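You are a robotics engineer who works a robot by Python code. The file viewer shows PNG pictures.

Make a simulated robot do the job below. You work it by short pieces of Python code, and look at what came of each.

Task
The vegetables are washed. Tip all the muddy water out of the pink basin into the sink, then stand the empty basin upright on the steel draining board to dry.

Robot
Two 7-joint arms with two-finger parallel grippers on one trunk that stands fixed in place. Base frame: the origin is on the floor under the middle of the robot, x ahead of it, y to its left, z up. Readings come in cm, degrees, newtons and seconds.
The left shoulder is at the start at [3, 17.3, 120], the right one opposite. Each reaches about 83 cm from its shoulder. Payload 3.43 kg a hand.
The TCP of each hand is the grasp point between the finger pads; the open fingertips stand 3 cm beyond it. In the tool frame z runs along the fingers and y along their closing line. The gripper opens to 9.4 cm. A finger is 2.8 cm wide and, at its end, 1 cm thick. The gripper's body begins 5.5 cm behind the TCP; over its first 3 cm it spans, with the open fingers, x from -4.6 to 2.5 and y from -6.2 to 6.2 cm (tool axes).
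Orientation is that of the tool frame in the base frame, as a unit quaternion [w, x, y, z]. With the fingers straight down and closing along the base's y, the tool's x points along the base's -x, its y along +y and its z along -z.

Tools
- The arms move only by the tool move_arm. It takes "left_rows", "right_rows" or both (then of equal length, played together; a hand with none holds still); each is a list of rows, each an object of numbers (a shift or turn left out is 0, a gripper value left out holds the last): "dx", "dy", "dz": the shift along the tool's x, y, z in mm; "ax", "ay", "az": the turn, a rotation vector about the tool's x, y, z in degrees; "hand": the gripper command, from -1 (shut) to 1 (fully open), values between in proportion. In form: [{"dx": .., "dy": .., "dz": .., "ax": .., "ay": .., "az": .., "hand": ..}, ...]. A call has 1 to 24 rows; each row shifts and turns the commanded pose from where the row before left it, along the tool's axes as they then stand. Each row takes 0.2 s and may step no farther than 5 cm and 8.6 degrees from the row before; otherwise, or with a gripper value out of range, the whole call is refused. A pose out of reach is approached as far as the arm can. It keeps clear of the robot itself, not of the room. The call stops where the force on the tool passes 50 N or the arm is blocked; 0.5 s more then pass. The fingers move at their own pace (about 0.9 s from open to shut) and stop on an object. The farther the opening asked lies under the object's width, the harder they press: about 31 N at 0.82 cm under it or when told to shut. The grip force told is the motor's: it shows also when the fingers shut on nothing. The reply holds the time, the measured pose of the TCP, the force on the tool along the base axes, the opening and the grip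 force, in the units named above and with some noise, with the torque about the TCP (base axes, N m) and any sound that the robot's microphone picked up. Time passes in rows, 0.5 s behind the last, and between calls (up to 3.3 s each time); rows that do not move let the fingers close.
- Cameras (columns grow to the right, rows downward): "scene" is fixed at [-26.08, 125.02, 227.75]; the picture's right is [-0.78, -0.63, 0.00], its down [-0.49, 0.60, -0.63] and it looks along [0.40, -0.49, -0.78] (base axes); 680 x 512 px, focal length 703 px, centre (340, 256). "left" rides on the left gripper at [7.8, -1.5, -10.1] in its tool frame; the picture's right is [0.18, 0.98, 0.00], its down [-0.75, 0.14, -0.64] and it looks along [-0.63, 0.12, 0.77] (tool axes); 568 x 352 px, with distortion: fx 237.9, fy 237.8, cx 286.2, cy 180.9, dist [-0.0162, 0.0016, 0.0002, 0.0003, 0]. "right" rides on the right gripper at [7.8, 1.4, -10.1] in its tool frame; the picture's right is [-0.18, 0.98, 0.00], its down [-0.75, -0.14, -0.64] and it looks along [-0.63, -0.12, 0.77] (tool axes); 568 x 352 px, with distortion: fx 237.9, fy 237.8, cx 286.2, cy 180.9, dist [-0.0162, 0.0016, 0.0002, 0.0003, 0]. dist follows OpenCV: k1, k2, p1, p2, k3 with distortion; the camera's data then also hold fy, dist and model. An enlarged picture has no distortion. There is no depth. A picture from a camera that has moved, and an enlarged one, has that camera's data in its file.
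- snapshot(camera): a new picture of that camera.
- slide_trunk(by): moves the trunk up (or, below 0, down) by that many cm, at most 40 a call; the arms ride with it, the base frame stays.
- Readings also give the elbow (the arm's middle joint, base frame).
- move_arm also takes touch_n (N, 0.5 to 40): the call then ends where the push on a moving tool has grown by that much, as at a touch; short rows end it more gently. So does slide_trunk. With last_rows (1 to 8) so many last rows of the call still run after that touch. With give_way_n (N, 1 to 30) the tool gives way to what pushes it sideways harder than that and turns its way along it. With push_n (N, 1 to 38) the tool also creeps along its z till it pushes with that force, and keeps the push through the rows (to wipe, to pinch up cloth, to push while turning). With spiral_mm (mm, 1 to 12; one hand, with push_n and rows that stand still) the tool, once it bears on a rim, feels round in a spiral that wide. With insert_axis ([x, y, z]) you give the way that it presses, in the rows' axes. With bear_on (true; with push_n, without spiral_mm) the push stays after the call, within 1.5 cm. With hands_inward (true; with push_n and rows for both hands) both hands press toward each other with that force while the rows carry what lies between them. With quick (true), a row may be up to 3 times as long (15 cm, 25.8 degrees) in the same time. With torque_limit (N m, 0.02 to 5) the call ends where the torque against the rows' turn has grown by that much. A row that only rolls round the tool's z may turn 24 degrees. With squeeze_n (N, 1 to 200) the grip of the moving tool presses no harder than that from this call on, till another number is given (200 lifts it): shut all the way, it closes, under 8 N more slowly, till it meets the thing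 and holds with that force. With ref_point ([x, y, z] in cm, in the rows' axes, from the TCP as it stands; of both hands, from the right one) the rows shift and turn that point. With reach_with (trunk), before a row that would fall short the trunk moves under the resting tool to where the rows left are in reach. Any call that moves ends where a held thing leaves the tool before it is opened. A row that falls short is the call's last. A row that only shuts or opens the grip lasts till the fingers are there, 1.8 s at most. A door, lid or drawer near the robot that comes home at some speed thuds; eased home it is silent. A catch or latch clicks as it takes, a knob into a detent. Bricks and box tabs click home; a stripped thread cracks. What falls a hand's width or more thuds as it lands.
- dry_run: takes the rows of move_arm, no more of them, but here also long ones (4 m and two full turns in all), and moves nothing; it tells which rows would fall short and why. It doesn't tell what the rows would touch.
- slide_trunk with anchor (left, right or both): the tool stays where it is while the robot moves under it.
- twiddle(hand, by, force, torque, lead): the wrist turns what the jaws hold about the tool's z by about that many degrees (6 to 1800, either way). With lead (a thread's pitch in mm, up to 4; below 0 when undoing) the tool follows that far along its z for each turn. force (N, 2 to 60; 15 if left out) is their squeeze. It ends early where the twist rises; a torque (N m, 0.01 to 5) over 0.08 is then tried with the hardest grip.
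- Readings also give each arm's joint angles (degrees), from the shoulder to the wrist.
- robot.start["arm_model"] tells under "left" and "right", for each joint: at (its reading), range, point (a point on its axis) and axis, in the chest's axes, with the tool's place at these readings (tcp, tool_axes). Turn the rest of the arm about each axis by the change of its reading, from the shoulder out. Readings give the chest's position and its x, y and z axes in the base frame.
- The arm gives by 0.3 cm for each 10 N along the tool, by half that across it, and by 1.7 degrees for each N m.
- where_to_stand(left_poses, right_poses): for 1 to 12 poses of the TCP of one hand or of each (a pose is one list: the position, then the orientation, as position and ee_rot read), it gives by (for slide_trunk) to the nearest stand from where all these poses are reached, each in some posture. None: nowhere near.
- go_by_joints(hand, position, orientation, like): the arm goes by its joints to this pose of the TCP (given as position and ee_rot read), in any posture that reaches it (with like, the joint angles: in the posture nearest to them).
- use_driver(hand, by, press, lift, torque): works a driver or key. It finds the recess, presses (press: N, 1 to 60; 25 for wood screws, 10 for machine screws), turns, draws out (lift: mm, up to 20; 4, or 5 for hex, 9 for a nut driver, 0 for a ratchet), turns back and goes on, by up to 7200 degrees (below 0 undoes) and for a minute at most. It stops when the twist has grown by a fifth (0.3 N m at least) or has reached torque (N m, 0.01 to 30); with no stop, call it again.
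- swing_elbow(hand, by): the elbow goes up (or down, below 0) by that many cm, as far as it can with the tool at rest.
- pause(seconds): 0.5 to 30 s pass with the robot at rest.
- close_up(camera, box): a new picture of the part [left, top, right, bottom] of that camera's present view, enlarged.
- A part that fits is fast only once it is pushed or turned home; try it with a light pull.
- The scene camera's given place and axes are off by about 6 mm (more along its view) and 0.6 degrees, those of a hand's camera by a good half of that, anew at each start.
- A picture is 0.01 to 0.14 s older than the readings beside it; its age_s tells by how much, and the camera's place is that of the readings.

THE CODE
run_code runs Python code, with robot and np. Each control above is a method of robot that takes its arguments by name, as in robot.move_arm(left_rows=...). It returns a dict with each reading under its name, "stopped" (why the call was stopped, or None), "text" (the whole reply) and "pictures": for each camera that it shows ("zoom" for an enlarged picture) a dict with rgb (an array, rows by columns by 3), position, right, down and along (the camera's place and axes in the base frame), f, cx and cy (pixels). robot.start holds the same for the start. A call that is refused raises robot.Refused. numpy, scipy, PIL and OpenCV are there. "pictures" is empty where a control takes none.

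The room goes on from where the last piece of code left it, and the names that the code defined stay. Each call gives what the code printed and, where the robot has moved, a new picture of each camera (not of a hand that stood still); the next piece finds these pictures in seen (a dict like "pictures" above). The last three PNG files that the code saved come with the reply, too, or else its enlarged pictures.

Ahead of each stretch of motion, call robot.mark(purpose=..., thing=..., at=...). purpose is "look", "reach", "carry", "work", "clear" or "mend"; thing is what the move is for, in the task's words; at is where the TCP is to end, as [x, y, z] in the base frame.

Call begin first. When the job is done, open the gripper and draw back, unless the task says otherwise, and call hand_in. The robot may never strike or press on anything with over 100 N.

Request:
begin()

```text
The code runs in /workdir/runs/start0.
time_s: 0.0
left_position: [32.11, 36.63, 115.29]
left_ee_rot: [0.0, -0.001, 1.0, -0.001]
left_wrist_force: [0.5, -0.4, 0.2]
left_torque: [0.0, 0.05, -0.03]
left_width: 9.39
left_gripper_force: 0.0
left_joint angles: [21.4, 0.6, -2.0, 117.2, -22.3, 56.1, -11.9]
left_elbow: [6.49, 30.19, 149.61]
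right_position: [42.43, 6.38, 116.25]
right_ee_rot: [0.0, -0.001, 1.0, -0.001]
right_wrist_force: [0.4, 0.1, 0.1]
right_torque: [0.01, 0.0, 0.02]
right_width: 9.41
right_gripper_force: 0.2
right_joint angles: [-36.1, 38.2, -1.0, 89.6, -17.3, 65.1, 44.3]
right_elbow: [21.3, -12.87, 146.33]
trunk travel left (down, up): [-31.6, 9.4]
chest position: [0.12, 0.06, 119.97]
chest axes: [[1.0, 0.0004, 0.0], [-0.0004, 1.0, 0.0], [0.0, 0.0, 1.0]]
at 0 s; pictures: scene, right, left
```

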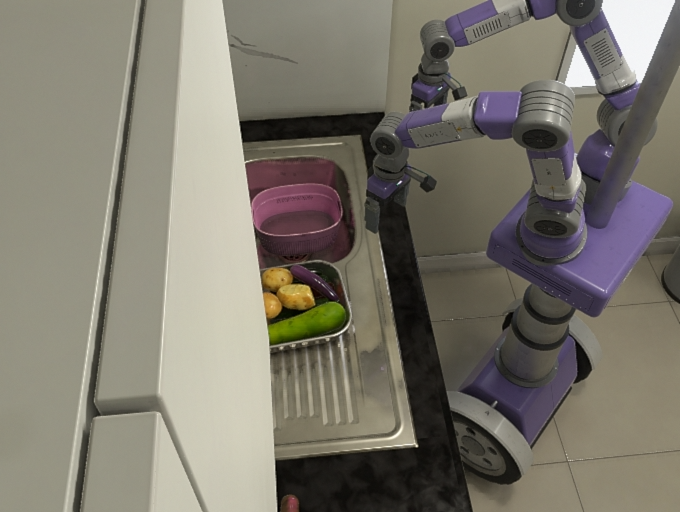

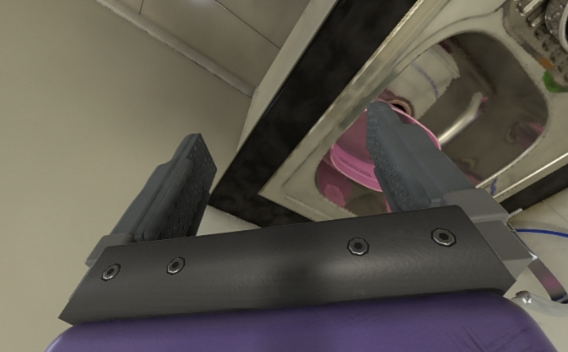

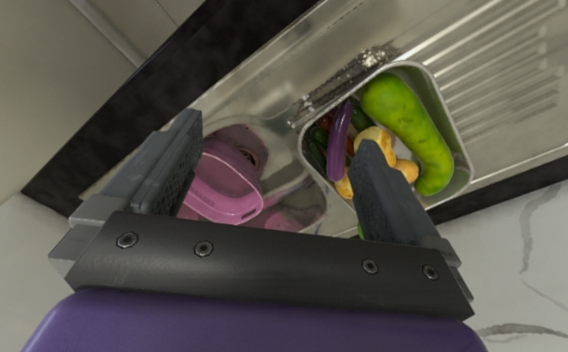

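```python
import json
print(robot.start.keys())
for k,v in robot.start['pictures'].items():
    print(k,{a:b for a,b in v.items() if a!='rgb'})
print(robot.start['arm_model'])
from PIL import Image
z1=robot.close_up(camera='scene',box=[230,130,400,290])
z2=robot.close_up(camera='scene',box=[230,240,450,480])
z3=robot.close_up(camera='scene',box=[240,165,355,275])
for i,z in enumerate([z1,z2,z3]):
    p=z['pictures']['zoom']; print({a:b for a,b in p.items() if a!='rgb'},p['rgb'].shape)
```

```text
dict_keys(['stopped', 'text', 'time_s', 'left_position', 'left_ee_rot', 'left_wrist_force', 'left_torque', 'left_width', 'left_gripper_force', 'left_joint angles', 'left_elbow', 'right_position', 'right_ee_rot', 'right_wrist_force', 'right_torque', 'right_width', 'right_gripper_force', 'right_joint angles', 'right_elbow', 'trunk travel left (down, up)', 'chest position', 'chest axes', 'pictures', 'arm_model'])
scene {'position': array([-26.08, 125.02, 227.75]), 'right': array([-0.7756, -0.6312,  0.    ]), 'down': array([-0.4921,  0.6046, -0.6264]), 'along': array([ 0.3954, -0.4858, -0.7795]), 'f': 703.4, 'cx': 340.0, 'cy': 256.0, 'age_s': 0.08}
right {'position': array([ 34.67,   7.86, 126.58]), 'right': array([1.816e-01, 9.833e-01, 1.000e-04]), 'down': array([ 0.7542, -0.1394,  0.6416]), 'along': array([ 0.631 , -0.1165, -0.767 ]), 'f': 237.9, 'cx': 286.2, 'cy': 180.9, 'fy': 237.8, 'dist': array([-0.0162,  0.0016,  0.0002,  0.0003,  0.    ]), 'model': 'radial', 'age_s': 0.037}
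left {'position': array([ 24.51,  35.11, 125.43]), 'right': array([-1.846e-01,  9.829e-01,  2.000e-04]), 'down': array([0.7545, 0.1415, 0.6408]), 'along': array([ 0.6298,  0.1184, -0.7677]), 'f': 237.9, 'cx': 286.2, 'cy': 180.9, 'fy': 237.8, 'dist': array([-0.0162,  0.0016,  0.0002,  0.0003,  0.    ]), 'model': 'radial', 'age_s': 0.049}
{'left': {'at': [21.43, 0.56, -2.01, 117.19, -22.26, 56.06, -11.88], 'range': [[-129.0, 129.0], [-84.0, 118.0], [-147.0, 147.0], [2.0, 147.0], [-164.0, 164.0], [-115.0, 115.0], [-172.0, 172.0]], 'point': [[3.0, 11.92, -14.85], [3.0, 17.34, 0.0], [3.09, 20.69, 9.07], [6.55, 29.82, 29.73], [15.8, 33.14, 27.14], [32.23, 36.61, 15.84], [32.23, 36.61, 8.84]], 'axis': [[0.0, 0.3429, 0.9394], [-0.3653, 0.8744, -0.3192], [-0.0091, -0.3462, -0.9381], [-0.3978, 0.862, -0.3143], [-0.8119, -0.1712, 0.5582], [-0.2063, 0.9785, 0.0], [-0.0001, -0.0001, 1.0]], 'slides': [False, False, False, False, False, False, False], 'tcp': [32.23, 36.61, -4.66], 'tool_axes': [[-1.0, -0.0004, -0.0001], [-0.0004, 1.0, 0.0001], [0.0001, 0.0001, -1.0]]}, 'right': {'at': [-36.08, 38.17, -1.03, 89.58, -17.28, 65.14, 44.27], 'range': [[-129.0, 129.0], [-84.0, 118.0], [-147.0, 147.0], [2.0, 147.0], [-164.0, 164.0], [-115.0, 115.0], [-172.0, 172.0]], 'point': [[3.0, -11.92, -14.85], [3.0, -17.34, 0.0], [7.83, -16.64, 8.35], [21.4, -12.77, 26.32], [29.34, -6.49, 25.39], [42.48, 6.33, 16.88], [42.48, 6.33, 9.88]], 'axis': [[0.0, 0.3429, -0.9394], [-0.589, 0.7592, 0.2771], [0.4995, 0.0724, 0.8633], [-0.5774, 0.7707, 0.2695], [0.6495, 0.6336, -0.4204], [-0.6983, 0.7158, 0.0], [0.0, -0.0001, -1.0]], 'slides': [False, False, False, False, False, False, False], 'tcp': [42.48, 6.33, -3.62], 'tool_axes': [[-1.0, -0.0004, 0.0], [-0.0004, 1.0, -0.0001], [0.0, -0.0001, -1.0]]}}
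{'position': array([-26.08, 125.02, 227.75]), 'right': array([-0.7756, -0.6312,  0.    ]), 'down': array([-0.4921,  0.6046, -0.6264]), 'along': array([ 0.3954, -0.4858, -0.7795]), 'f': 2250.7, 'cx': 420.0, 'cy': 403.2, 'age_s': 0.08} (512, 680, 3)
{'position': array([-26.08, 125.02, 227.75]), 'right': array([-0.7756, -0.6312,  0.    ]), 'down': array([-0.4921,  0.6046, -0.6264]), 'along': array([ 0.3954, -0.4858, -0.7795]), 'f': 1500.5, 'cx': 340.0, 'cy': 34.1, 'age_s': 0.08} (512, 680, 3)
{'position': array([-26.08, 125.02, 227.75]), 'right': array([-0.7756, -0.6312,  0.    ]), 'down': array([-0.4921,  0.6046, -0.6264]), 'along': array([ 0.3954, -0.4858, -0.7795]), 'f': 3273.8, 'cx': 537.8, 'cy': 423.6, 'age_s': 0.08} (512, 680, 3)
at 0 s; pictures: 002_zoom.png, 003_zoom.png, 004_zoom.png
```

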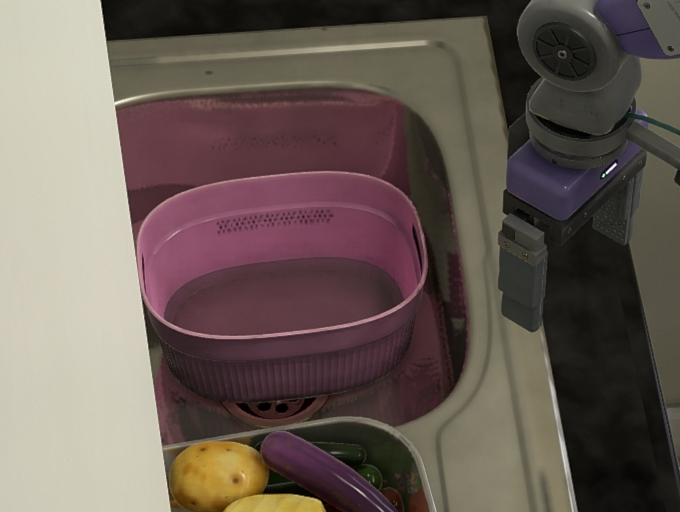

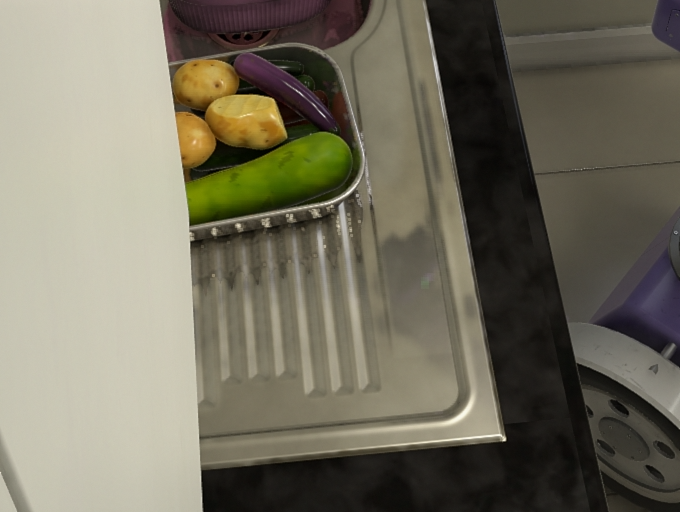

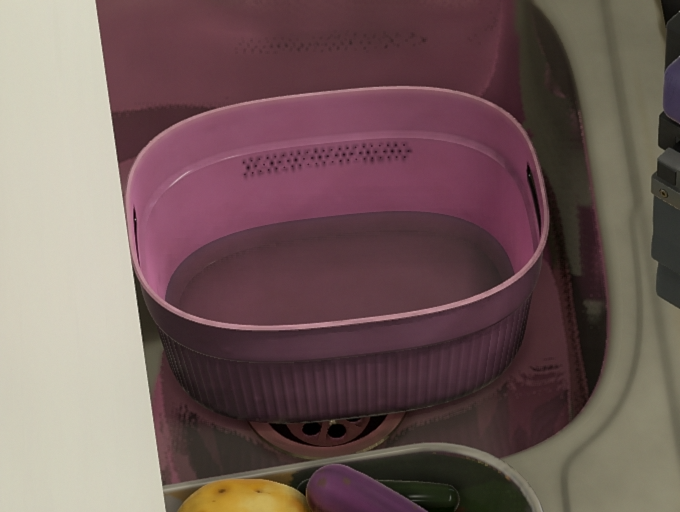

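```python
import cv2
P0=robot.start['pictures']
zl=robot.close_up(camera='left',box=[130,80,330,250])['pictures']['zoom']
zr=robot.close_up(camera='right',box=[280,20,568,240])['pictures']['zoom']
zl2=robot.close_up(camera='left',box=[280,0,568,240])['pictures']['zoom']
for p in (zl,zr,zl2): print({a:b for a,b in p.items() if a!='rgb'},p['rgb'].shape)
```

```text
{'position': array([ 24.51,  35.11, 125.43]), 'right': array([-1.846e-01,  9.829e-01,  2.000e-04]), 'down': array([0.7545, 0.1415, 0.6408]), 'along': array([ 0.6298,  0.1184, -0.7677]), 'f': 486.2, 'cx': 400.3, 'cy': 208.4, 'age_s': 0.049} (351, 568, 3)
{'position': array([ 34.67,   7.86, 126.58]), 'right': array([1.816e-01, 9.833e-01, 1.000e-04]), 'down': array([ 0.7542, -0.1394,  0.6416]), 'along': array([ 0.631 , -0.1165, -0.767 ]), 'f': 370.2, 'cx': 97.9, 'cy': 257.0, 'age_s': 0.037} (351, 568, 3)
{'position': array([ 24.51,  35.11, 125.43]), 'right': array([-1.846e-01,  9.829e-01,  2.000e-04]), 'down': array([0.7545, 0.1415, 0.6408]), 'along': array([ 0.6298,  0.1184, -0.7677]), 'f': 339.0, 'cx': 137.6, 'cy': 265.0, 'age_s': 0.049} (351, 568, 3)
at 0 s; pictures: 005_zoom.png, 006_zoom.png, 007_zoom.png
```

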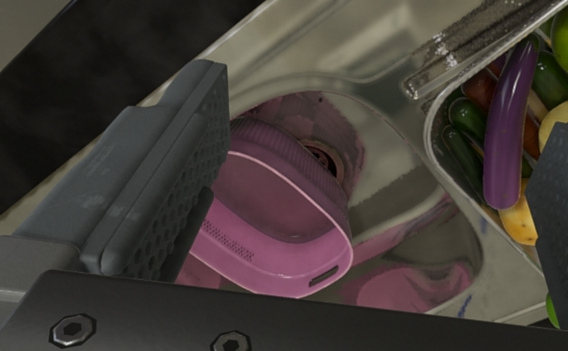

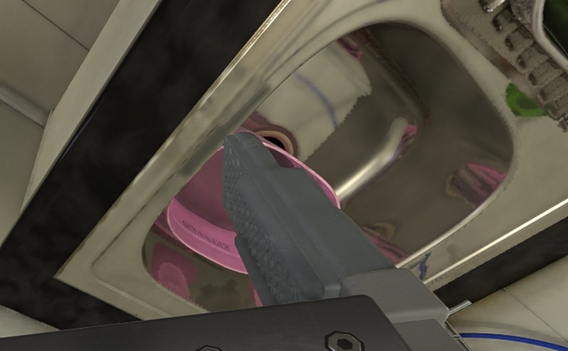

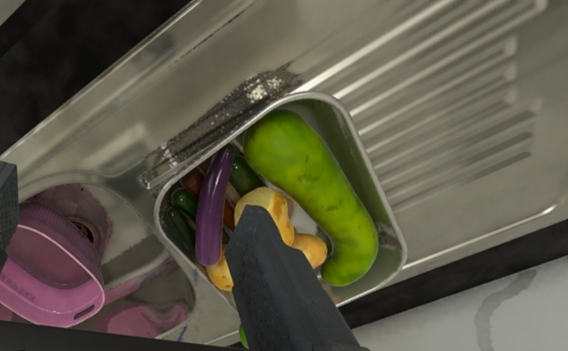

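```python
from scipy.spatial.transform import Rotation as Rot
from scipy.optimize import least_squares
Z1,Z2,Z3=[z['pictures']['zoom'] for z in (z1,z2,z3)]
def ray(p,u,v):
    if 'dist' in p and p.get('dist') is not None:
        K=np.array([[p['f'],0,p['cx']],[0,p['fy'],p['cy']],[0,0,1.]])
        x,y=cv2.undistortPoints(np.array([[[u,v]]],float),K,np.array(p['dist']))[0,0]
    else:
        x=(u-p['cx'])/p['f'];y=(v-p['cy'])/p['f']
    d=x*p['right']+y*p['down']+p['along']
    return np.array(p['position']),d/np.linalg.norm(d)
def proj(p,X):
    X=np.atleast_2d(X)-p['position']
    z=X@p['along'];x=X@p['right']/z;y=X@p['down']/z
    if 'dist' in p and p.get('dist') is not None:
        k1,k2,p1,p2,k3=p['dist'];r=x*x+y*y
        s=1+k1*r+k2*r*r+k3*r**3
        x,y=x*s+2*p1*x*y+p2*(r+2*x*x),y*s+p1*(r+2*y*y)+2*p2*x*y
    return np.c_[p['cx']+p['f']*x,p['cy']+p.get('fy',p['f'])*y]
def onz(p,u,v,z):
    o,d=ray(p,u,v);return o+d*(z-o[2])/d[2]
def tri(*obs):
    A=np.zeros((3,3));b=np.zeros(3);R=[]
    for p,u,v in obs:
        o,d=ray(p,u,v);M=np.eye(3)-np.outer(d,d);A+=M;b+=M@o;R.append((o,M))
    X=np.linalg.solve(A,b)
    return X.round(2),[round(float(np.linalg.norm(M@(X-o))),2) for o,M in R]
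print('corner',tri((Z1,487,17),(zr,54,277)))
print('slot far',tri((Z3,135,235),(zl,324,276)))
print('eggplant end',tri((Z2,243,62),(zl2,206,258)))
print('drain',tri((Z3,327,415),(zl,316,163),(zr,268,147)))
def top(p,z,x0=0,x1=110,y0=-40,y1=100,s=6):
    # image: up=+x, left=+y
    ys=np.arange(y1,y0,-1/s);xs=np.arange(x1,x0,-1/s)
    Y,X=np.meshgrid(ys,xs)
    pts=np.c_[X.ravel(),Y.ravel(),np.full(X.size,z)]
    uv=proj(p,pts).astype(np.float32)
    bad=((pts-p['position'])@p['along'])<1
    uv[bad]=-10
    im=cv2.remap(p['rgb'],uv[:,0].reshape(X.shape),uv[:,1].reshape(X.shape),cv2.INTER_CUBIC)
    for x in range(int(np.ceil(x0/10))*10,int(x1)+1,10):
        r=int((x1-x)*s);cv2.line(im,(0,r),(im.shape[1],r),(0,160,255),1);cv2.putText(im,str(x),(2,r-2),0,0.4,(255,255,0),1)
    for y in range(int(np.ceil(y0/10))*10,int(y1)+1,10):
        c=int((y1-y)*s);cv2.line(im,(c,0),(c,im.shape[0]),(0,160,255),1);cv2.putText(im,str(y),(c+2,12),0,0.4,(255,255,0),1)
    return im
```

```text
corner (array([72.65, -6.2 , 83.2 ]), [0.42, 0.42])
slot far (array([80.6 , 34.02, 75.33]), [0.22, 0.22])
eggplant end (array([50.29, 49.33, 89.99]), [0.34, 0.34])
drain (array([66.55, 31.41, 65.86]), [0.69, 1.07, 0.83])
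at 0 s; pictures: none, as the robot has not moved
```

```python
ims=[top(P0[k],83.2,0,120,-20,120,s=6) for k in ('scene','left','right')]
for n,i in zip('abc',ims): Image.fromarray(i).save(f't{n}.png')
```

```text
at 0 s; pictures: ta.png, tb.png, tc.png
```

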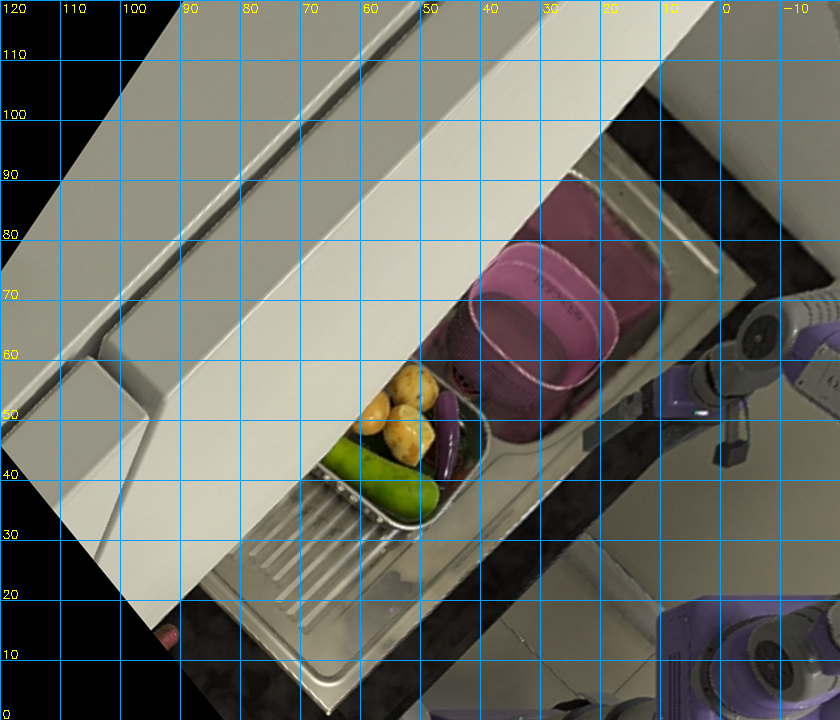

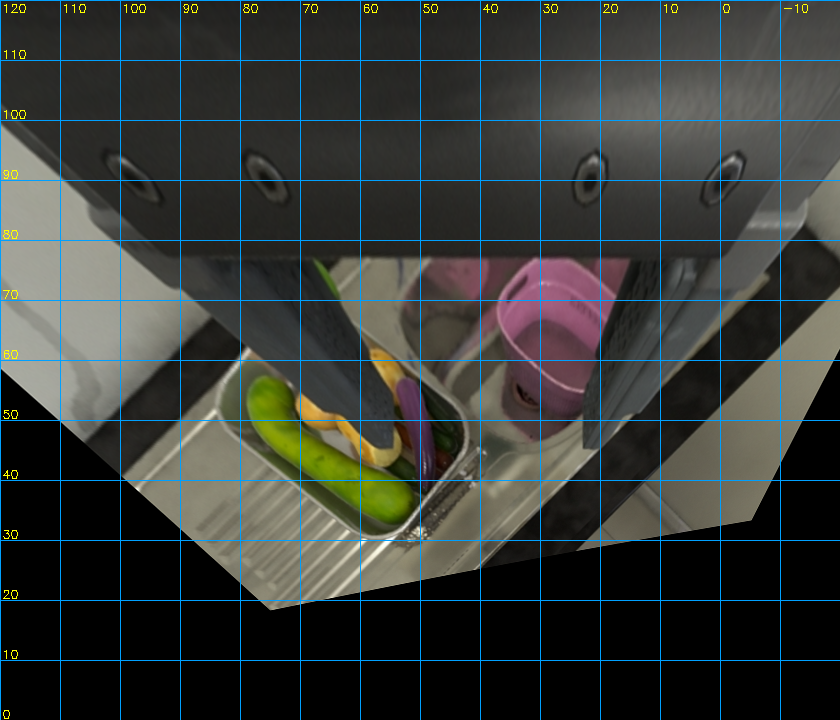

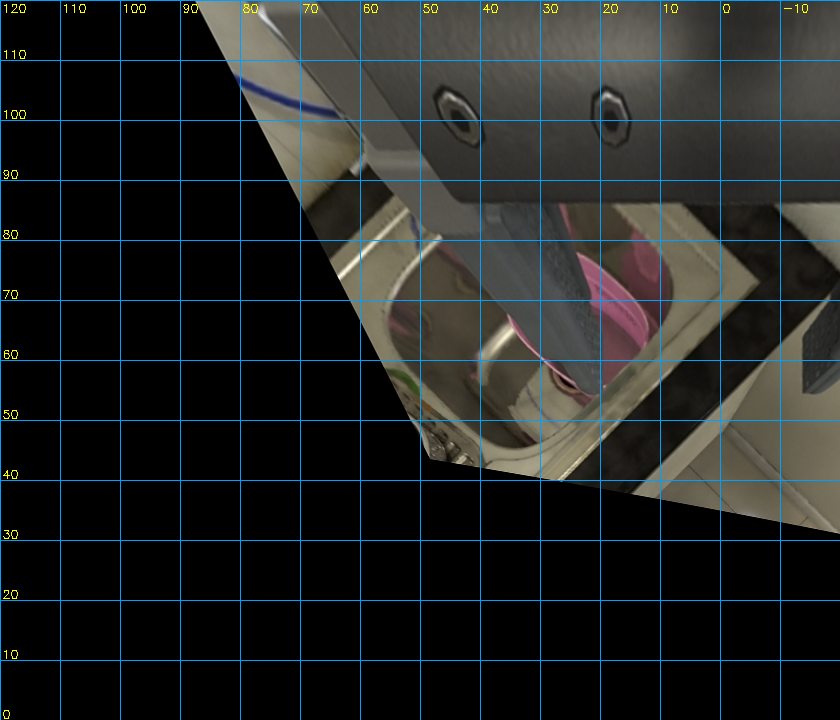

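```python
c=np.sqrt(.5)
RC=np.array([[c,-c,0],[c,c,0],[0,0,1.]]) # columns a,b,z
toB=lambda X:np.asarray(X,float)@RC.T
toC=lambda X:np.asarray(X,float)@RC
def topc(p,z,a0=30,a1=115,b0=-70,b1=60,s=7):
    bs=np.arange(b1,b0,-1/s);as_=np.arange(a1,a0,-1/s)
    Y,X=np.meshgrid(bs,as_)
    pts=toB(np.c_[X.ravel(),Y.ravel(),np.full(X.size,z)])
    uv=proj(p,pts).astype(np.float32)
    bad=((pts-p['position'])@p['along'])<1
    uv[bad]=-10
    im=cv2.remap(p['rgb'],uv[:,0].reshape(X.shape),uv[:,1].reshape(X.shape),cv2.INTER_CUBIC)
    for x in range(int(np.ceil(a0/10))*10,int(a1)+1,10):
        r=int((a1-x)*s);cv2.line(im,(0,r),(im.shape[1],r),(0,160,255),1);cv2.putText(im,str(x),(2,r-2),0,0.4,(255,255,0),1)
    for y in range(int(np.ceil(b0/10))*10,int(b1)+1,10):
        cc=int((b1-y)*s);cv2.line(im,(cc,0),(cc,im.shape[0]),(0,160,255),1);cv2.putText(im,str(y),(cc+2,12),0,0.4,(255,255,0),1)
    return im
# rim fit
rimS=[(128,195),(140,160),(175,128),(240,106),(320,93),(400,87),(460,93),(510,116),(535,155),(547,210),(541,250),(515,280),(470,300),(400,315),(320,325),(240,327),(185,315),(150,292),(133,260)]
rimL=[(228,152),(260,163),(300,190),(335,222),(352,250),(349,269),(328,287),(300,298)]
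rimR=[(168,215),(172,232),(190,251),(220,267),(245,273),(275,147),(305,165),(330,188),(339,204)]
def se(q,pts):
    ca,cb,z,A,B,th,n=q
    d=pts[:,:2]-[ca,cb]
    x=d@[np.cos(th),np.sin(th)];y=d@[-np.sin(th),np.cos(th)]
    r=(abs(x/A)**n+abs(y/B)**n)**(1/n)
    return (r-1)*np.hypot(x,y)/r
def res(q,obs):
    o=[]
    for p,l in obs:
        pts=toC(np.array([onz(p,u,v,q[2]) for u,v in l]));o+=list(se(q,pts))
    return np.array(o)
obs=[(Z3,rimS),(zl,rimL),(zr,rimR)]
r=least_squares(res,[68,-33,77,13,9,0,3],args=(obs,));print(r.x.round(2),np.degrees(r.x[5]),r.fun.round(2))
Image.fromarray(topc(P0['scene'],83.2)).save('ta.png')
Image.fromarray(topc(P0['left'],83.2)).save('tb.png')
Image.fromarray(topc(P0['right'],83.2)).save('tc.png')
```

```text
[ 6.833e+01 -3.206e+01  7.783e+01  1.291e+01  9.820e+00  6.000e-02
  2.790e+00] 3.2167753504530348 [-0.09 -0.26 -0.39 -0.58 -0.47 -0.48 -0.41 -0.17 -0.05  0.07  0.34  0.51
  0.38  0.25  0.25  0.29  0.29  0.25  0.12 -0.15 -0.91 -1.1  -1.15 -1.
 -0.45  0.14  0.56  0.09  0.33  0.68  0.7   0.39  0.47  0.44  0.41  0.71]
at 0 s; pictures: ta.png, tb.png, tc.png
```

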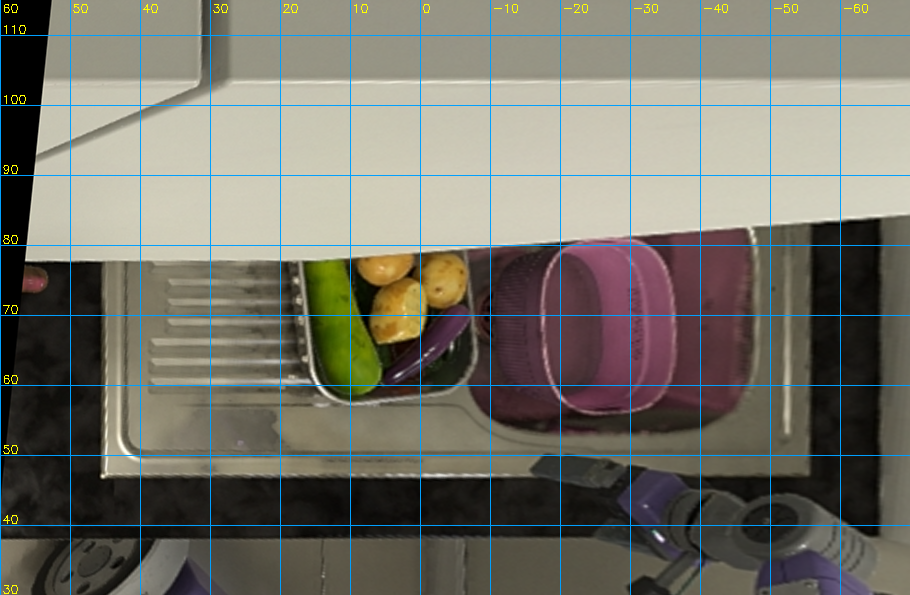

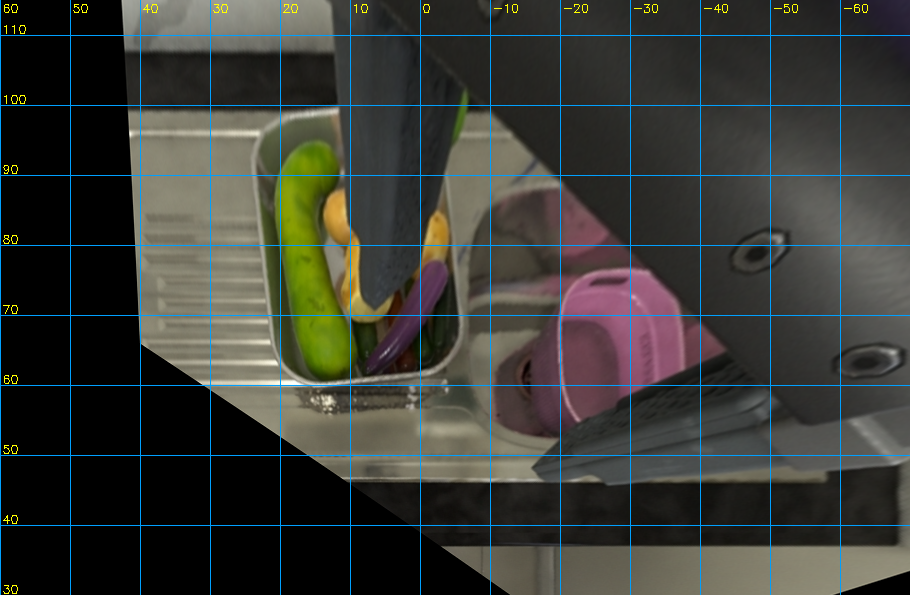

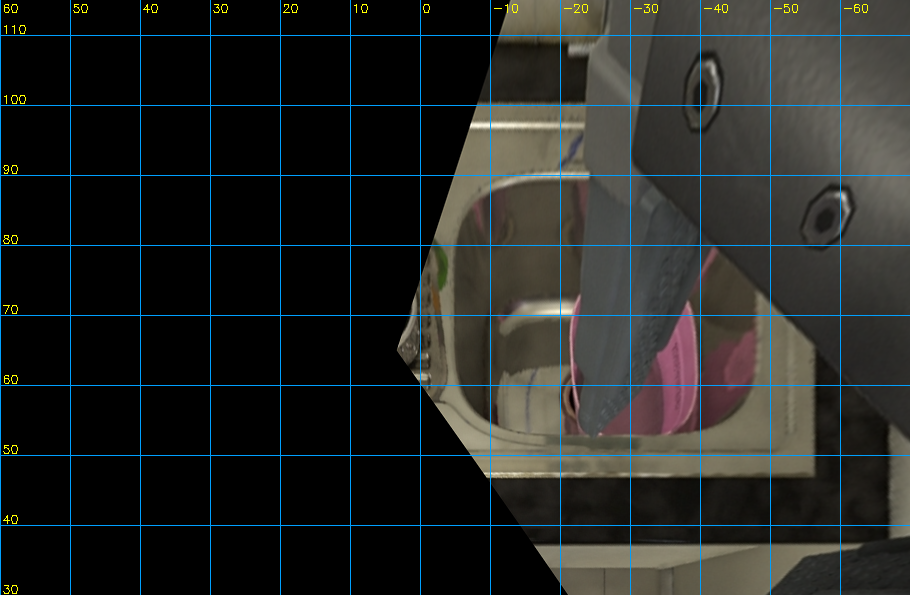

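```python
def onb(p,u,v,b):
    o,d=ray(p,u,v);o=toC(o);d=toC(d);return (o+d*(b-o[1])/d[1]).round(2)
def ona(p,u,v,a):
    o,d=ray(p,u,v);o=toC(o);d=toC(d);return (o+d*(a-o[0])/d[0]).round(2)
for z in (77,77.8,78.6):
    r=least_squares(lambda q:res([q[0],q[1],z,*q[2:]],[(Z3,rimS)]),[68,-33,13,9,0,3]);print(z,r.x.round(2),np.degrees(r.x[4]).round(1),abs(r.fun).max().round(2))
print('far rim',toC(onz(Z3,340,91,77.8)),'near rim',toC(onz(Z3,340,323,77.8)))
for b in (-41,-40.5): print('step',onb(Z3,340,135,b))
for b in (-40,-39.5,-39): print('water',onb(Z3,340,214,b))
for b in (-23,-23.5,-24,-24.5): print('bottom',onb(Z3,340,419,b))
for b in (-22,-22.5): print('collar',onb(Z3,340,357,b))
zt=robot.close_up(camera='right',box=[450,190,568,352])['pictures']['zoom']
zs=robot.close_up(camera='scene',box=[250,250,365,360])['pictures']['zoom']
zs2=robot.close_up(camera='scene',box=[345,90,475,250])['pictures']['zoom']
```

```text
77 [ 6.826e+01 -3.242e+01  1.298e+01  9.730e+00  5.000e-02  2.900e+00] 2.9 0.11
77.8 [ 6.827e+01 -3.168e+01  1.291e+01  9.680e+00  5.000e-02  2.900e+00] 2.9 0.11
78.6 [ 6.828e+01 -3.094e+01  1.284e+01  9.630e+00  5.000e-02  2.900e+00] 2.9 0.11
far rim [ 67.46808074 -41.47133755  77.8       ] near rim [ 68.72553993 -21.97216081  77.8       ]
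step [ 67.67 -41.    74.26]
step [ 67.67 -40.5   74.78]
water [ 68.03 -40.    67.83]
water [ 68.04 -39.5   68.37]
water [ 68.05 -39.    68.92]
bottom [ 69.15 -23.    67.37]
bottom [ 69.15 -23.5   66.75]
bottom [ 69.15 -24.    66.13]
bottom [ 69.14 -24.5   65.51]
collar [ 68.87 -22.    74.6 ]
collar [ 68.87 -22.5   74.  ]
at 0 s; pictures: 008_zoom.png, 009_zoom.png, 010_zoom.png
```

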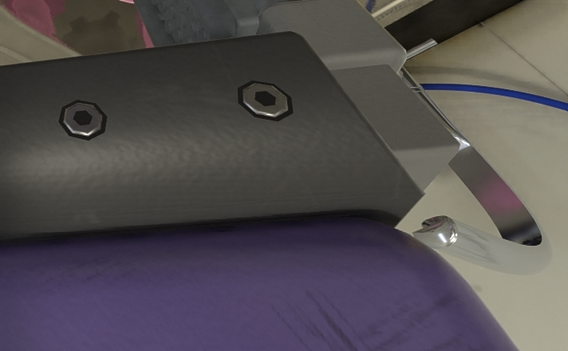

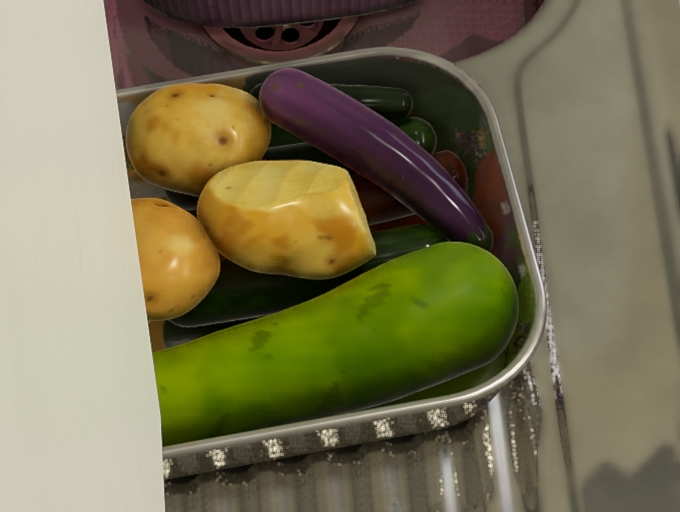

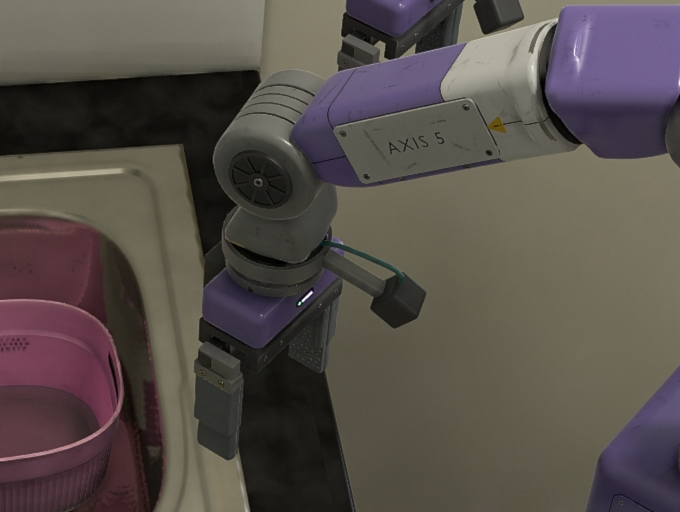

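```python
for a in (80,85,90,95): print('spout',ona(zt,435,232,a),'arc',ona(zt,535,262,a+6),'base',ona(zt,410,60,a+5))
AM=robot.start['arm_model']['left']
AX=np.array(AM['axis']);AX/=np.linalg.norm(AX,axis=1)[:,None];PT=np.array(AM['point']);Q0=np.array(AM['at']);RNG=np.array(AM['range'])
def fk(q,cz=120.):
    R=np.eye(3);t=np.zeros(3);pts=[]
    for i in range(7):
        pts.append(R@PT[i]+t+[0,0,cz])
        Ri=Rot.from_rotvec(AX[i]*np.radians(q[i]-Q0[i])).as_matrix()
        t=t+R@(PT[i]-Ri@PT[i]);R=R@Ri
    return R@np.array(AM['tcp'])+t+[0,0,cz],R@np.array(AM['tool_axes']).T,np.array(pts)
def ik(p,R,q0,cz=120.):
    def f(q):
        pp,RR,_=fk(q,cz)
        return np.r_[pp-p,30*Rot.from_matrix(RR@R.T).as_rotvec(),0.003*(q-q0)]
    r=least_squares(f,np.clip(q0,RNG[:,0]+3.1,RNG[:,1]-3.1),bounds=(RNG[:,0]+3,RNG[:,1]-3))
    return r.x,np.linalg.norm(r.fun[:6])
rx=lambda d:Rot.from_euler('x',d,degrees=True).as_matrix()
ry=lambda d:Rot.from_euler('y',d,degrees=True).as_matrix()
rz=lambda d:Rot.from_euler('z',d,degrees=True).as_matrix()
DOWN=np.diag([-1.,1,-1])
def Rtool(yaw,tilt,gam,flip):
    # counter frame; tilt>0: opening turns to -b
    return RC@rz(yaw)@rx(tilt)@ry(-gam)@DOWN@rz(180 if flip else 0)
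np.set_printoptions(suppress=True,precision=2,linewidth=160)
for flip in (0,1):
  for gam,cz in ((15,100),(20,104),(30,110)):
    print('flip',flip,'gam',gam,'cz',cz)
    q=Q0.copy(); q[6]+= -100 if flip else 45
    for nm,pc,yaw,tilt in [('pre',(68,-22,90),3,0),('grasp',(68,-22,75.5),3,0),('lift',(69,-17,82),3,0),('p45',(69,-20,92),-5,45),('p75',(69,-24,97),-15,75),('p105',(69,-30,99),-20,105),('up',(68,-20,110),0,0),('over',(68,41,110),0,0),('put',(68,41,93),0,0)]:
        q,e=ik(toB(pc),Rtool(yaw,tilt,gam,flip),q,cz)
        pts=fk(q,cz)[2]
        print('  ',nm,q.round(0),round(e,2),'elbow',toC(pts[3]).round(0),'wrist',toC(pts[5]).round(0))
```

```text
spout [ 80.   -28.72 110.79] arc [ 86.   -25.96 112.34] base [ 85.   -22.89  96.6 ]
spout [ 85.   -29.7  109.21] arc [ 91.   -26.59 111.06] base [ 90.   -23.25  93.87]
spout [ 90.   -30.68 107.63] arc [ 96.   -27.22 109.79] base [ 95.   -23.6   91.14]
spout [ 95.   -31.65 106.05] arc [101.   -27.84 108.52] base [100.   -23.96  88.41]
flip 0 gam 15 cz 100
   pre [  5.  53.  -5.  51. -28.  64.  48.] 0.01 elbow [ 40.  -4. 115.] wrist [ 63. -22. 110.]
   grasp [  9.  65.  -7.  55. -30.  48.  53.] 0.0 elbow [ 42.  -5. 108.] wrist [ 63. -22.  95.]
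   lift [ 11.  53.  -7.  64. -29.  49.  49.] 0.0 elbow [ 41.  -1. 114.] wrist [ 64. -17. 102.]
   p45 [ -2.  78. -21.  13. -45.  99.  27.] 2.34 elbow [ 38. -12. 103.] wrist [ 60. -32. 106.]
   p75 [ -8.  84. -33.  13. -61. 101.  13.] 4.61 elbow [ 35. -14. 101.] wrist [ 55. -37. 102.]
   p105 [-10.  93. -45.  13. -77.  99.   3.] 7.3 elbow [ 34. -16.  97.] wrist [ 52. -40.  94.]
   up [  1.  53.  -4.  13. -27.  97.  32.] 1.55 elbow [ 39.  -5. 115.] wrist [ 61. -19. 129.]
   over [ 75.  37.  10.  13.  -6.  96. -29.] 1.83 elbow [ 39.  26. 115.] wrist [ 61.  40. 129.]
   put [ 81.  33.  10.  53.  -4.  63. -30.] 0.0 elbow [ 37.  27. 117.] wrist [ 63.  41. 113.]
flip 0 gam 20 cz 104
   pre [  3.  53.  -9.  61. -32.  52.  55.] 0.0 elbow [ 39.  -4. 119.] wrist [ 61. -22. 109.]
   grasp [  7.  68. -11.  59. -34.  38.  60.] 0.0 elbow [ 41.  -6. 111.] wrist [ 61. -22.  95.]
   lift [  9.  55. -11.  69. -34.  38.  56.] 0.0 elbow [ 41.  -2. 117.] wrist [ 62. -17. 101.]
   p45 [ -1.  82. -22.  13. -46.  93.  30.] 0.8 elbow [ 38. -12. 105.] wrist [ 60. -32. 106.]
   p75 [ -7.  88. -34.  13. -60.  96.  16.] 3.17 elbow [ 35. -15. 103.] wrist [ 55. -37. 102.]
   p105 [ -9.  96. -45.  13. -77.  96.   7.] 6.22 elbow [ 34. -16.  99.] wrist [ 51. -39.  95.]
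   up [  2.  61.  -2.   5. -31.  96.  31.] 1.06 elbow [ 39.  -7. 116.] wrist [ 62. -21. 130.]
   over [ 76.  44.  16.   5. -10.  96. -30.] 0.76 elbow [ 40.  26. 115.] wrist [ 62.  41. 130.]
   put [ 78.  59.  16.   5.  -9.  84. -33.] 4.76 elbow [ 42.  27. 107.] wrist [ 66.  44. 113.]
flip 0 gam 30 cz 110
   pre [ -4.  57. -22.  72. -40.  33.  71.] 0.0 elbow [ 38.  -7. 124.] wrist [ 58. -23. 108.]
   grasp [  1.  76. -26.  62. -41.  23.  78.] 0.0 elbow [ 39. -10. 113.] wrist [ 58. -23.  93.]
   lift [  0.  63. -27.  76. -43.  20.  75.] 0.0 elbow [ 40.  -7. 120.] wrist [ 59. -18. 100.]
   p45 [ -7.  77. -31.  42. -46.  71.  46.] 0.01 elbow [ 37. -13. 115.] wrist [ 58. -32. 105.]
   p75 [ -6.  94. -40.  13. -57.  88.  22.] 0.7 elbow [ 35. -15. 106.] wrist [ 54. -37. 102.]
   p105 [ -8. 101. -48.  13. -73.  89.  11.] 4.2 elbow [ 33. -15. 102.] wrist [ 50. -39.  96.]
   up [  2.  67.  -9.   5. -29.  87.  34.] 5.4 elbow [ 40.  -8. 118.] wrist [ 63. -24. 130.]
   over [ 79.  49.  16.   5.  -2.  87. -33.] 5.08 elbow [ 40.  28. 118.] wrist [ 62.  44. 130.]
   put [ 93.  35.  22.  76.   4.  27. -42.] 0.01 elbow [ 34.  30. 126.] wrist [ 58.  41. 111.]
flip 1 gam 15 cz 100
   pre [   7.   53.   -0.   51.  -32.   64. -130.] 0.01 elbow [ 40.  -3. 115.] wrist [ 63. -22. 110.]
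   grasp [  11.   64.   -3.   55.  -35.   49. -125.] 0.0 elbow [ 42.  -5. 108.] wrist [ 63. -22.  95.]
   lift [  13.   52.   -2.   64.  -34.   50. -129.] 0.0 elbow [ 42.  -0. 114.] wrist [ 64. -17. 102.]
   p45 [  -1.   78.  -16.   13.  -50.   99. -153.] 2.34 elbow [ 38. -12. 103.] wrist [ 60. -32. 106.]
   p75 [  -8.   84.  -27.   13.  -67.  101. -167.] 4.61 elbow [ 35. -14. 101.] wrist [ 55. -37. 102.]
   p105 [ -11.   89.  -31.   23.  -90.  101. -169.] 7.56 elbow [ 33. -16.  99.] wrist [ 52. -39.  94.]
   up [   3.   53.   12.   13.  -41.   98. -146.] 1.55 elbow [ 39.  -5. 115.] wrist [ 61. -19. 129.]
   over [ 108.   51.  121.   59.  -90.  101. -169.] 7.37 elbow [ 32.  34. 112.] wrist [ 58.  36. 127.]
   put [ 112.   62.  107.   70.  -90.   85. -169.] 4.15 elbow [ 31.  37. 106.] wrist [ 61.  38. 112.]
flip 1 gam 20 cz 104
   pre [   6.   52.   -3.   61.  -38.   53. -122.] 0.0 elbow [ 40.  -3. 119.] wrist [ 61. -22. 109.]
   grasp [  10.   67.   -6.   59.  -41.   40. -117.] 0.0 elbow [ 42.  -6. 111.] wrist [ 61. -22.  95.]
   lift [  12.   55.   -6.   69.  -40.   40. -121.] 0.0 elbow [ 42.  -1. 117.] wrist [ 62. -17. 101.]
   p45 [  -0.   82.  -16.   13.  -51.   94. -150.] 0.8 elbow [ 38. -12. 105.] wrist [ 60. -32. 106.]
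   p75 [  -7.   88.  -27.   13.  -67.   97. -163.] 3.17 elbow [ 35. -15. 103.] wrist [ 55. -37. 102.]
   p105 [ -10.   93.  -31.   19.  -90.   98. -169.] 6.3 elbow [ 33. -16. 101.] wrist [ 51. -39.  95.]
   up [   4.   45.    3.   38.  -36.   81. -139.] 0.01 elbow [ 38.  -2. 123.] wrist [ 61. -20. 129.]
   over [ 111.   55.  119.   65.  -90.   94. -169.] 5.51 elbow [ 31.  36. 114.] wrist [ 58.  37. 128.]
   put [ 115.   65.  103.   74.  -90.   75. -169.] 3.04 elbow [ 30.  38. 108.] wrist [ 60.  38. 112.]
flip 1 gam 30 cz 110
   pre [   1.   56.  -13.   72.  -51.   36. -104.] 0.0 elbow [ 39.  -5. 124.] wrist [ 58. -23. 108.]
   grasp [  4.  75. -18.  62. -54.  26. -95.] 0.0 elbow [ 40.  -9. 114.] wrist [ 58. -23.  93.]
   lift [  5.  61. -19.  76. -55.  23. -97.] 0.0 elbow [ 41.  -5. 121.] wrist [ 59. -18. 100.]
   p45 [  -5.   76.  -22.   42.  -55.   73. -132.] 0.01 elbow [ 37. -12. 115.] wrist [ 58. -32. 105.]
   p75 [  -5.   93.  -31.   13.  -65.   89. -158.] 0.7 elbow [ 35. -15. 106.] wrist [ 54. -37. 102.]
   p105 [  -8.  101.  -41.   13.  -80.   90. -168.] 4.2 elbow [ 33. -15. 102.] wrist [ 50. -39.  96.]
   up [   3.   67.   -1.    5.  -37.   87. -145.] 5.4 elbow [ 40.  -8. 118.] wrist [ 63. -24. 130.]
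   over [ 119.   61.  116.   75.  -90.   78. -169.] 2.95 elbow [ 28.  39. 117.] wrist [ 57.  38. 127.]
   put [ 120.   67.   94.   80.  -90.   55. -169.] 1.42 elbow [ 27.  40. 113.] wrist [ 57.  40. 111.]
at 0 s; pictures: none, as the robot has not moved
```

```python
from scipy.spatial.transform import Slerp
def q2R(q): return Rot.from_quat([q[1],q[2],q[3],q[0]]).as_matrix()
def pose(r,h='left'): return np.array(r[h+'_position'],float),q2R(r[h+'_ee_rot'])
def rows_of(p,R,poses,hand=None):
    rows=[]
    for i,(p1,R1) in enumerate(poses):
        d=R.T@(p1-p)*10;a=np.degrees(Rot.from_matrix(R.T@R1).as_rotvec())
        row=dict(zip(('dx','dy','dz','ax','ay','az'),map(float,np.r_[d,a])))
        if hand is not None: row['hand']=float(hand[i] if np.ndim(hand) else hand)
        rows.append(row);p,R=p1,R1
    return rows
ease=lambda t:t*t*(3-2*t)
def line(p,R,p1,R1,n):
    s=Slerp([0,1],Rot.from_matrix([R,R1]))
    return [(p+(p1-p)*ease(t),s(ease(t)).as_matrix()) for t in np.linspace(0,1,n+1)[1:]]
def show(r):
    p,R=pose(r)
    print('stopped',r['stopped'],'t',r['time_s'],'TCP(c)',toC(p),'z',toC(R[:,2]),'y',toC(R[:,1]))
    print(' F',r['left_wrist_force'],'T',r['left_torque'],'w',r['left_width'],'g',r['left_gripper_force'],'q',r['left_joint angles'],'elbow',toC(r['left_elbow']),'chest',r['chest position'])
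pl,Rl=pose(robot.start);pr,Rr=pose(robot.start,'right')
GAM=20
Rg=Rtool(3,-8,GAM,0);p1=toB([66,-20.5,103])
L=rows_of(pl,Rl,line(pl,Rl,p1,Rg,14));Rw=rows_of(pr,Rr,line(pr,Rr,np.array([30,-16,116.25]),Rr,14))
print(robot.dry_run(left_rows=L,right_rows=Rw)['text'])
robot.mark(purpose='reach',thing='pink basin',at=[float(v) for v in toB([68.7,-22.4,74.6])])
r1=robot.move_arm(left_rows=L,right_rows=Rw);show(r1);print(r1['text'])
```

```text
every row is in reach
stopped None t 3.3 TCP(c) [ 65.92 -20.59 102.9 ] z [ 0.35 -0.11 -0.93] y [-0.05  0.99 -0.14]
 F [-0.2, -0.1, 0.8] T [-0.03, -0.02, 0.0] w 9.39 g 0.0 q [2.6, 47.3, -13.7, 77.5, -26.5, 33.4, 55.4] elbow [ 38.71  -2.5  137.6 ] chest [0.13, 0.07, 119.97]
time_s: 3.3
left_position: [61.17, 32.05, 102.9]
left_ee_rot: [0.186, -0.41, 0.893, 0.007]
left_wrist_force: [-0.2, -0.1, 0.8]
left_torque: [-0.03, -0.02, 0.0]
left_width: 9.39
left_gripper_force: 0.0
left_joint angles: [2.6, 47.3, -13.7, 77.5, -26.5, 33.4, 55.4]
left_elbow: [29.14, 25.61, 137.6]
right_position: [30.11, -15.95, 116.32]
right_ee_rot: [0.0, -0.001, 1.0, -0.001]
right_wrist_force: [0.1, -0.4, -0.5]
right_torque: [-0.02, -0.01, -0.01]
right_width: 9.41
right_gripper_force: 0.0
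right_joint angles: [-23.5, -0.7, -8.9, 131.7, -23.5, 56.6, 29.0]
right_elbow: [6.18, -27.52, 150.58]
left joints allow a turn about the tool's z of: [250.0, -170.0]
right joints allow a turn about the tool's z of: [140.0, -200.0]
trunk travel left (down, up): [-31.6, 9.4]
chest position: [0.13, 0.07, 119.97]
chest axes: [[1.0, -0.0001, -0.0001], [0.0001, 1.0, -0.0001], [0.0001, 0.0001, 1.0]]
at 3 s; pictures: scene, right, left
```

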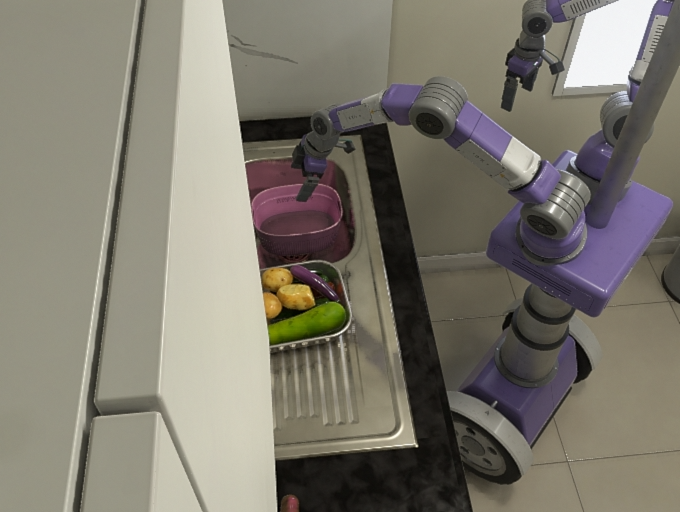

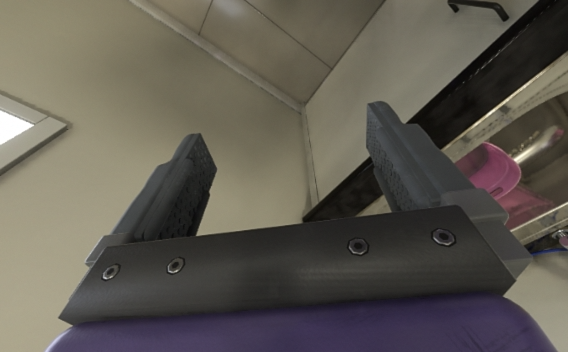

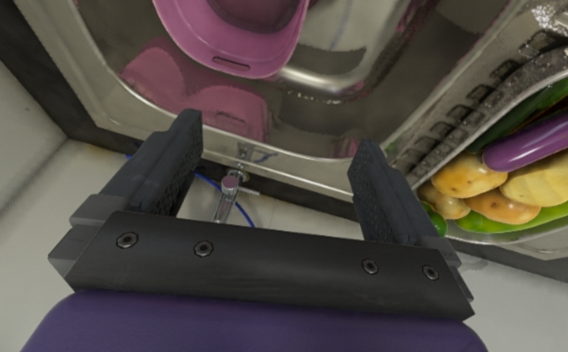

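```python
S1=dict(seen)
zA=robot.close_up(camera='left',box=[130,0,330,124])['pictures']['zoom']
print('tap knob',[toC(x) if i==0 else x for i,x in enumerate(tri((S1['left'],258,193),(zt,434,43)))])
r2=robot.slide_trunk(by=-12);show(r2);print(r2['right_position'])
zB=robot.close_up(camera='left',box=[90,0,390,186])['pictures']['zoom']
zC=robot.close_up(camera='scene',box=[240,165,355,275])['pictures']['zoom']
```

```text
tap knob [array([114.46, -21.97,  80.15]), [0.42, 0.42]]
stopped None t 5.3 TCP(c) [ 65.91 -20.63  91.13] z [ 0.35 -0.12 -0.93] y [-0.05  0.99 -0.14]
 F [1.1, 0.3, 0.7] T [0.01, -0.03, 0.02] w 9.39 g 0.1 q [2.9, 47.1, -13.2, 77.5, -27.0, 33.6, 55.7] elbow [ 38.92  -1.94 125.39] chest [0.02, -0.03, 107.88]
[30.01, -16.0, 104.38]
at 5 s; pictures: scene, right, left, 014_zoom.png, 016_zoom.png, 017_zoom.png
```

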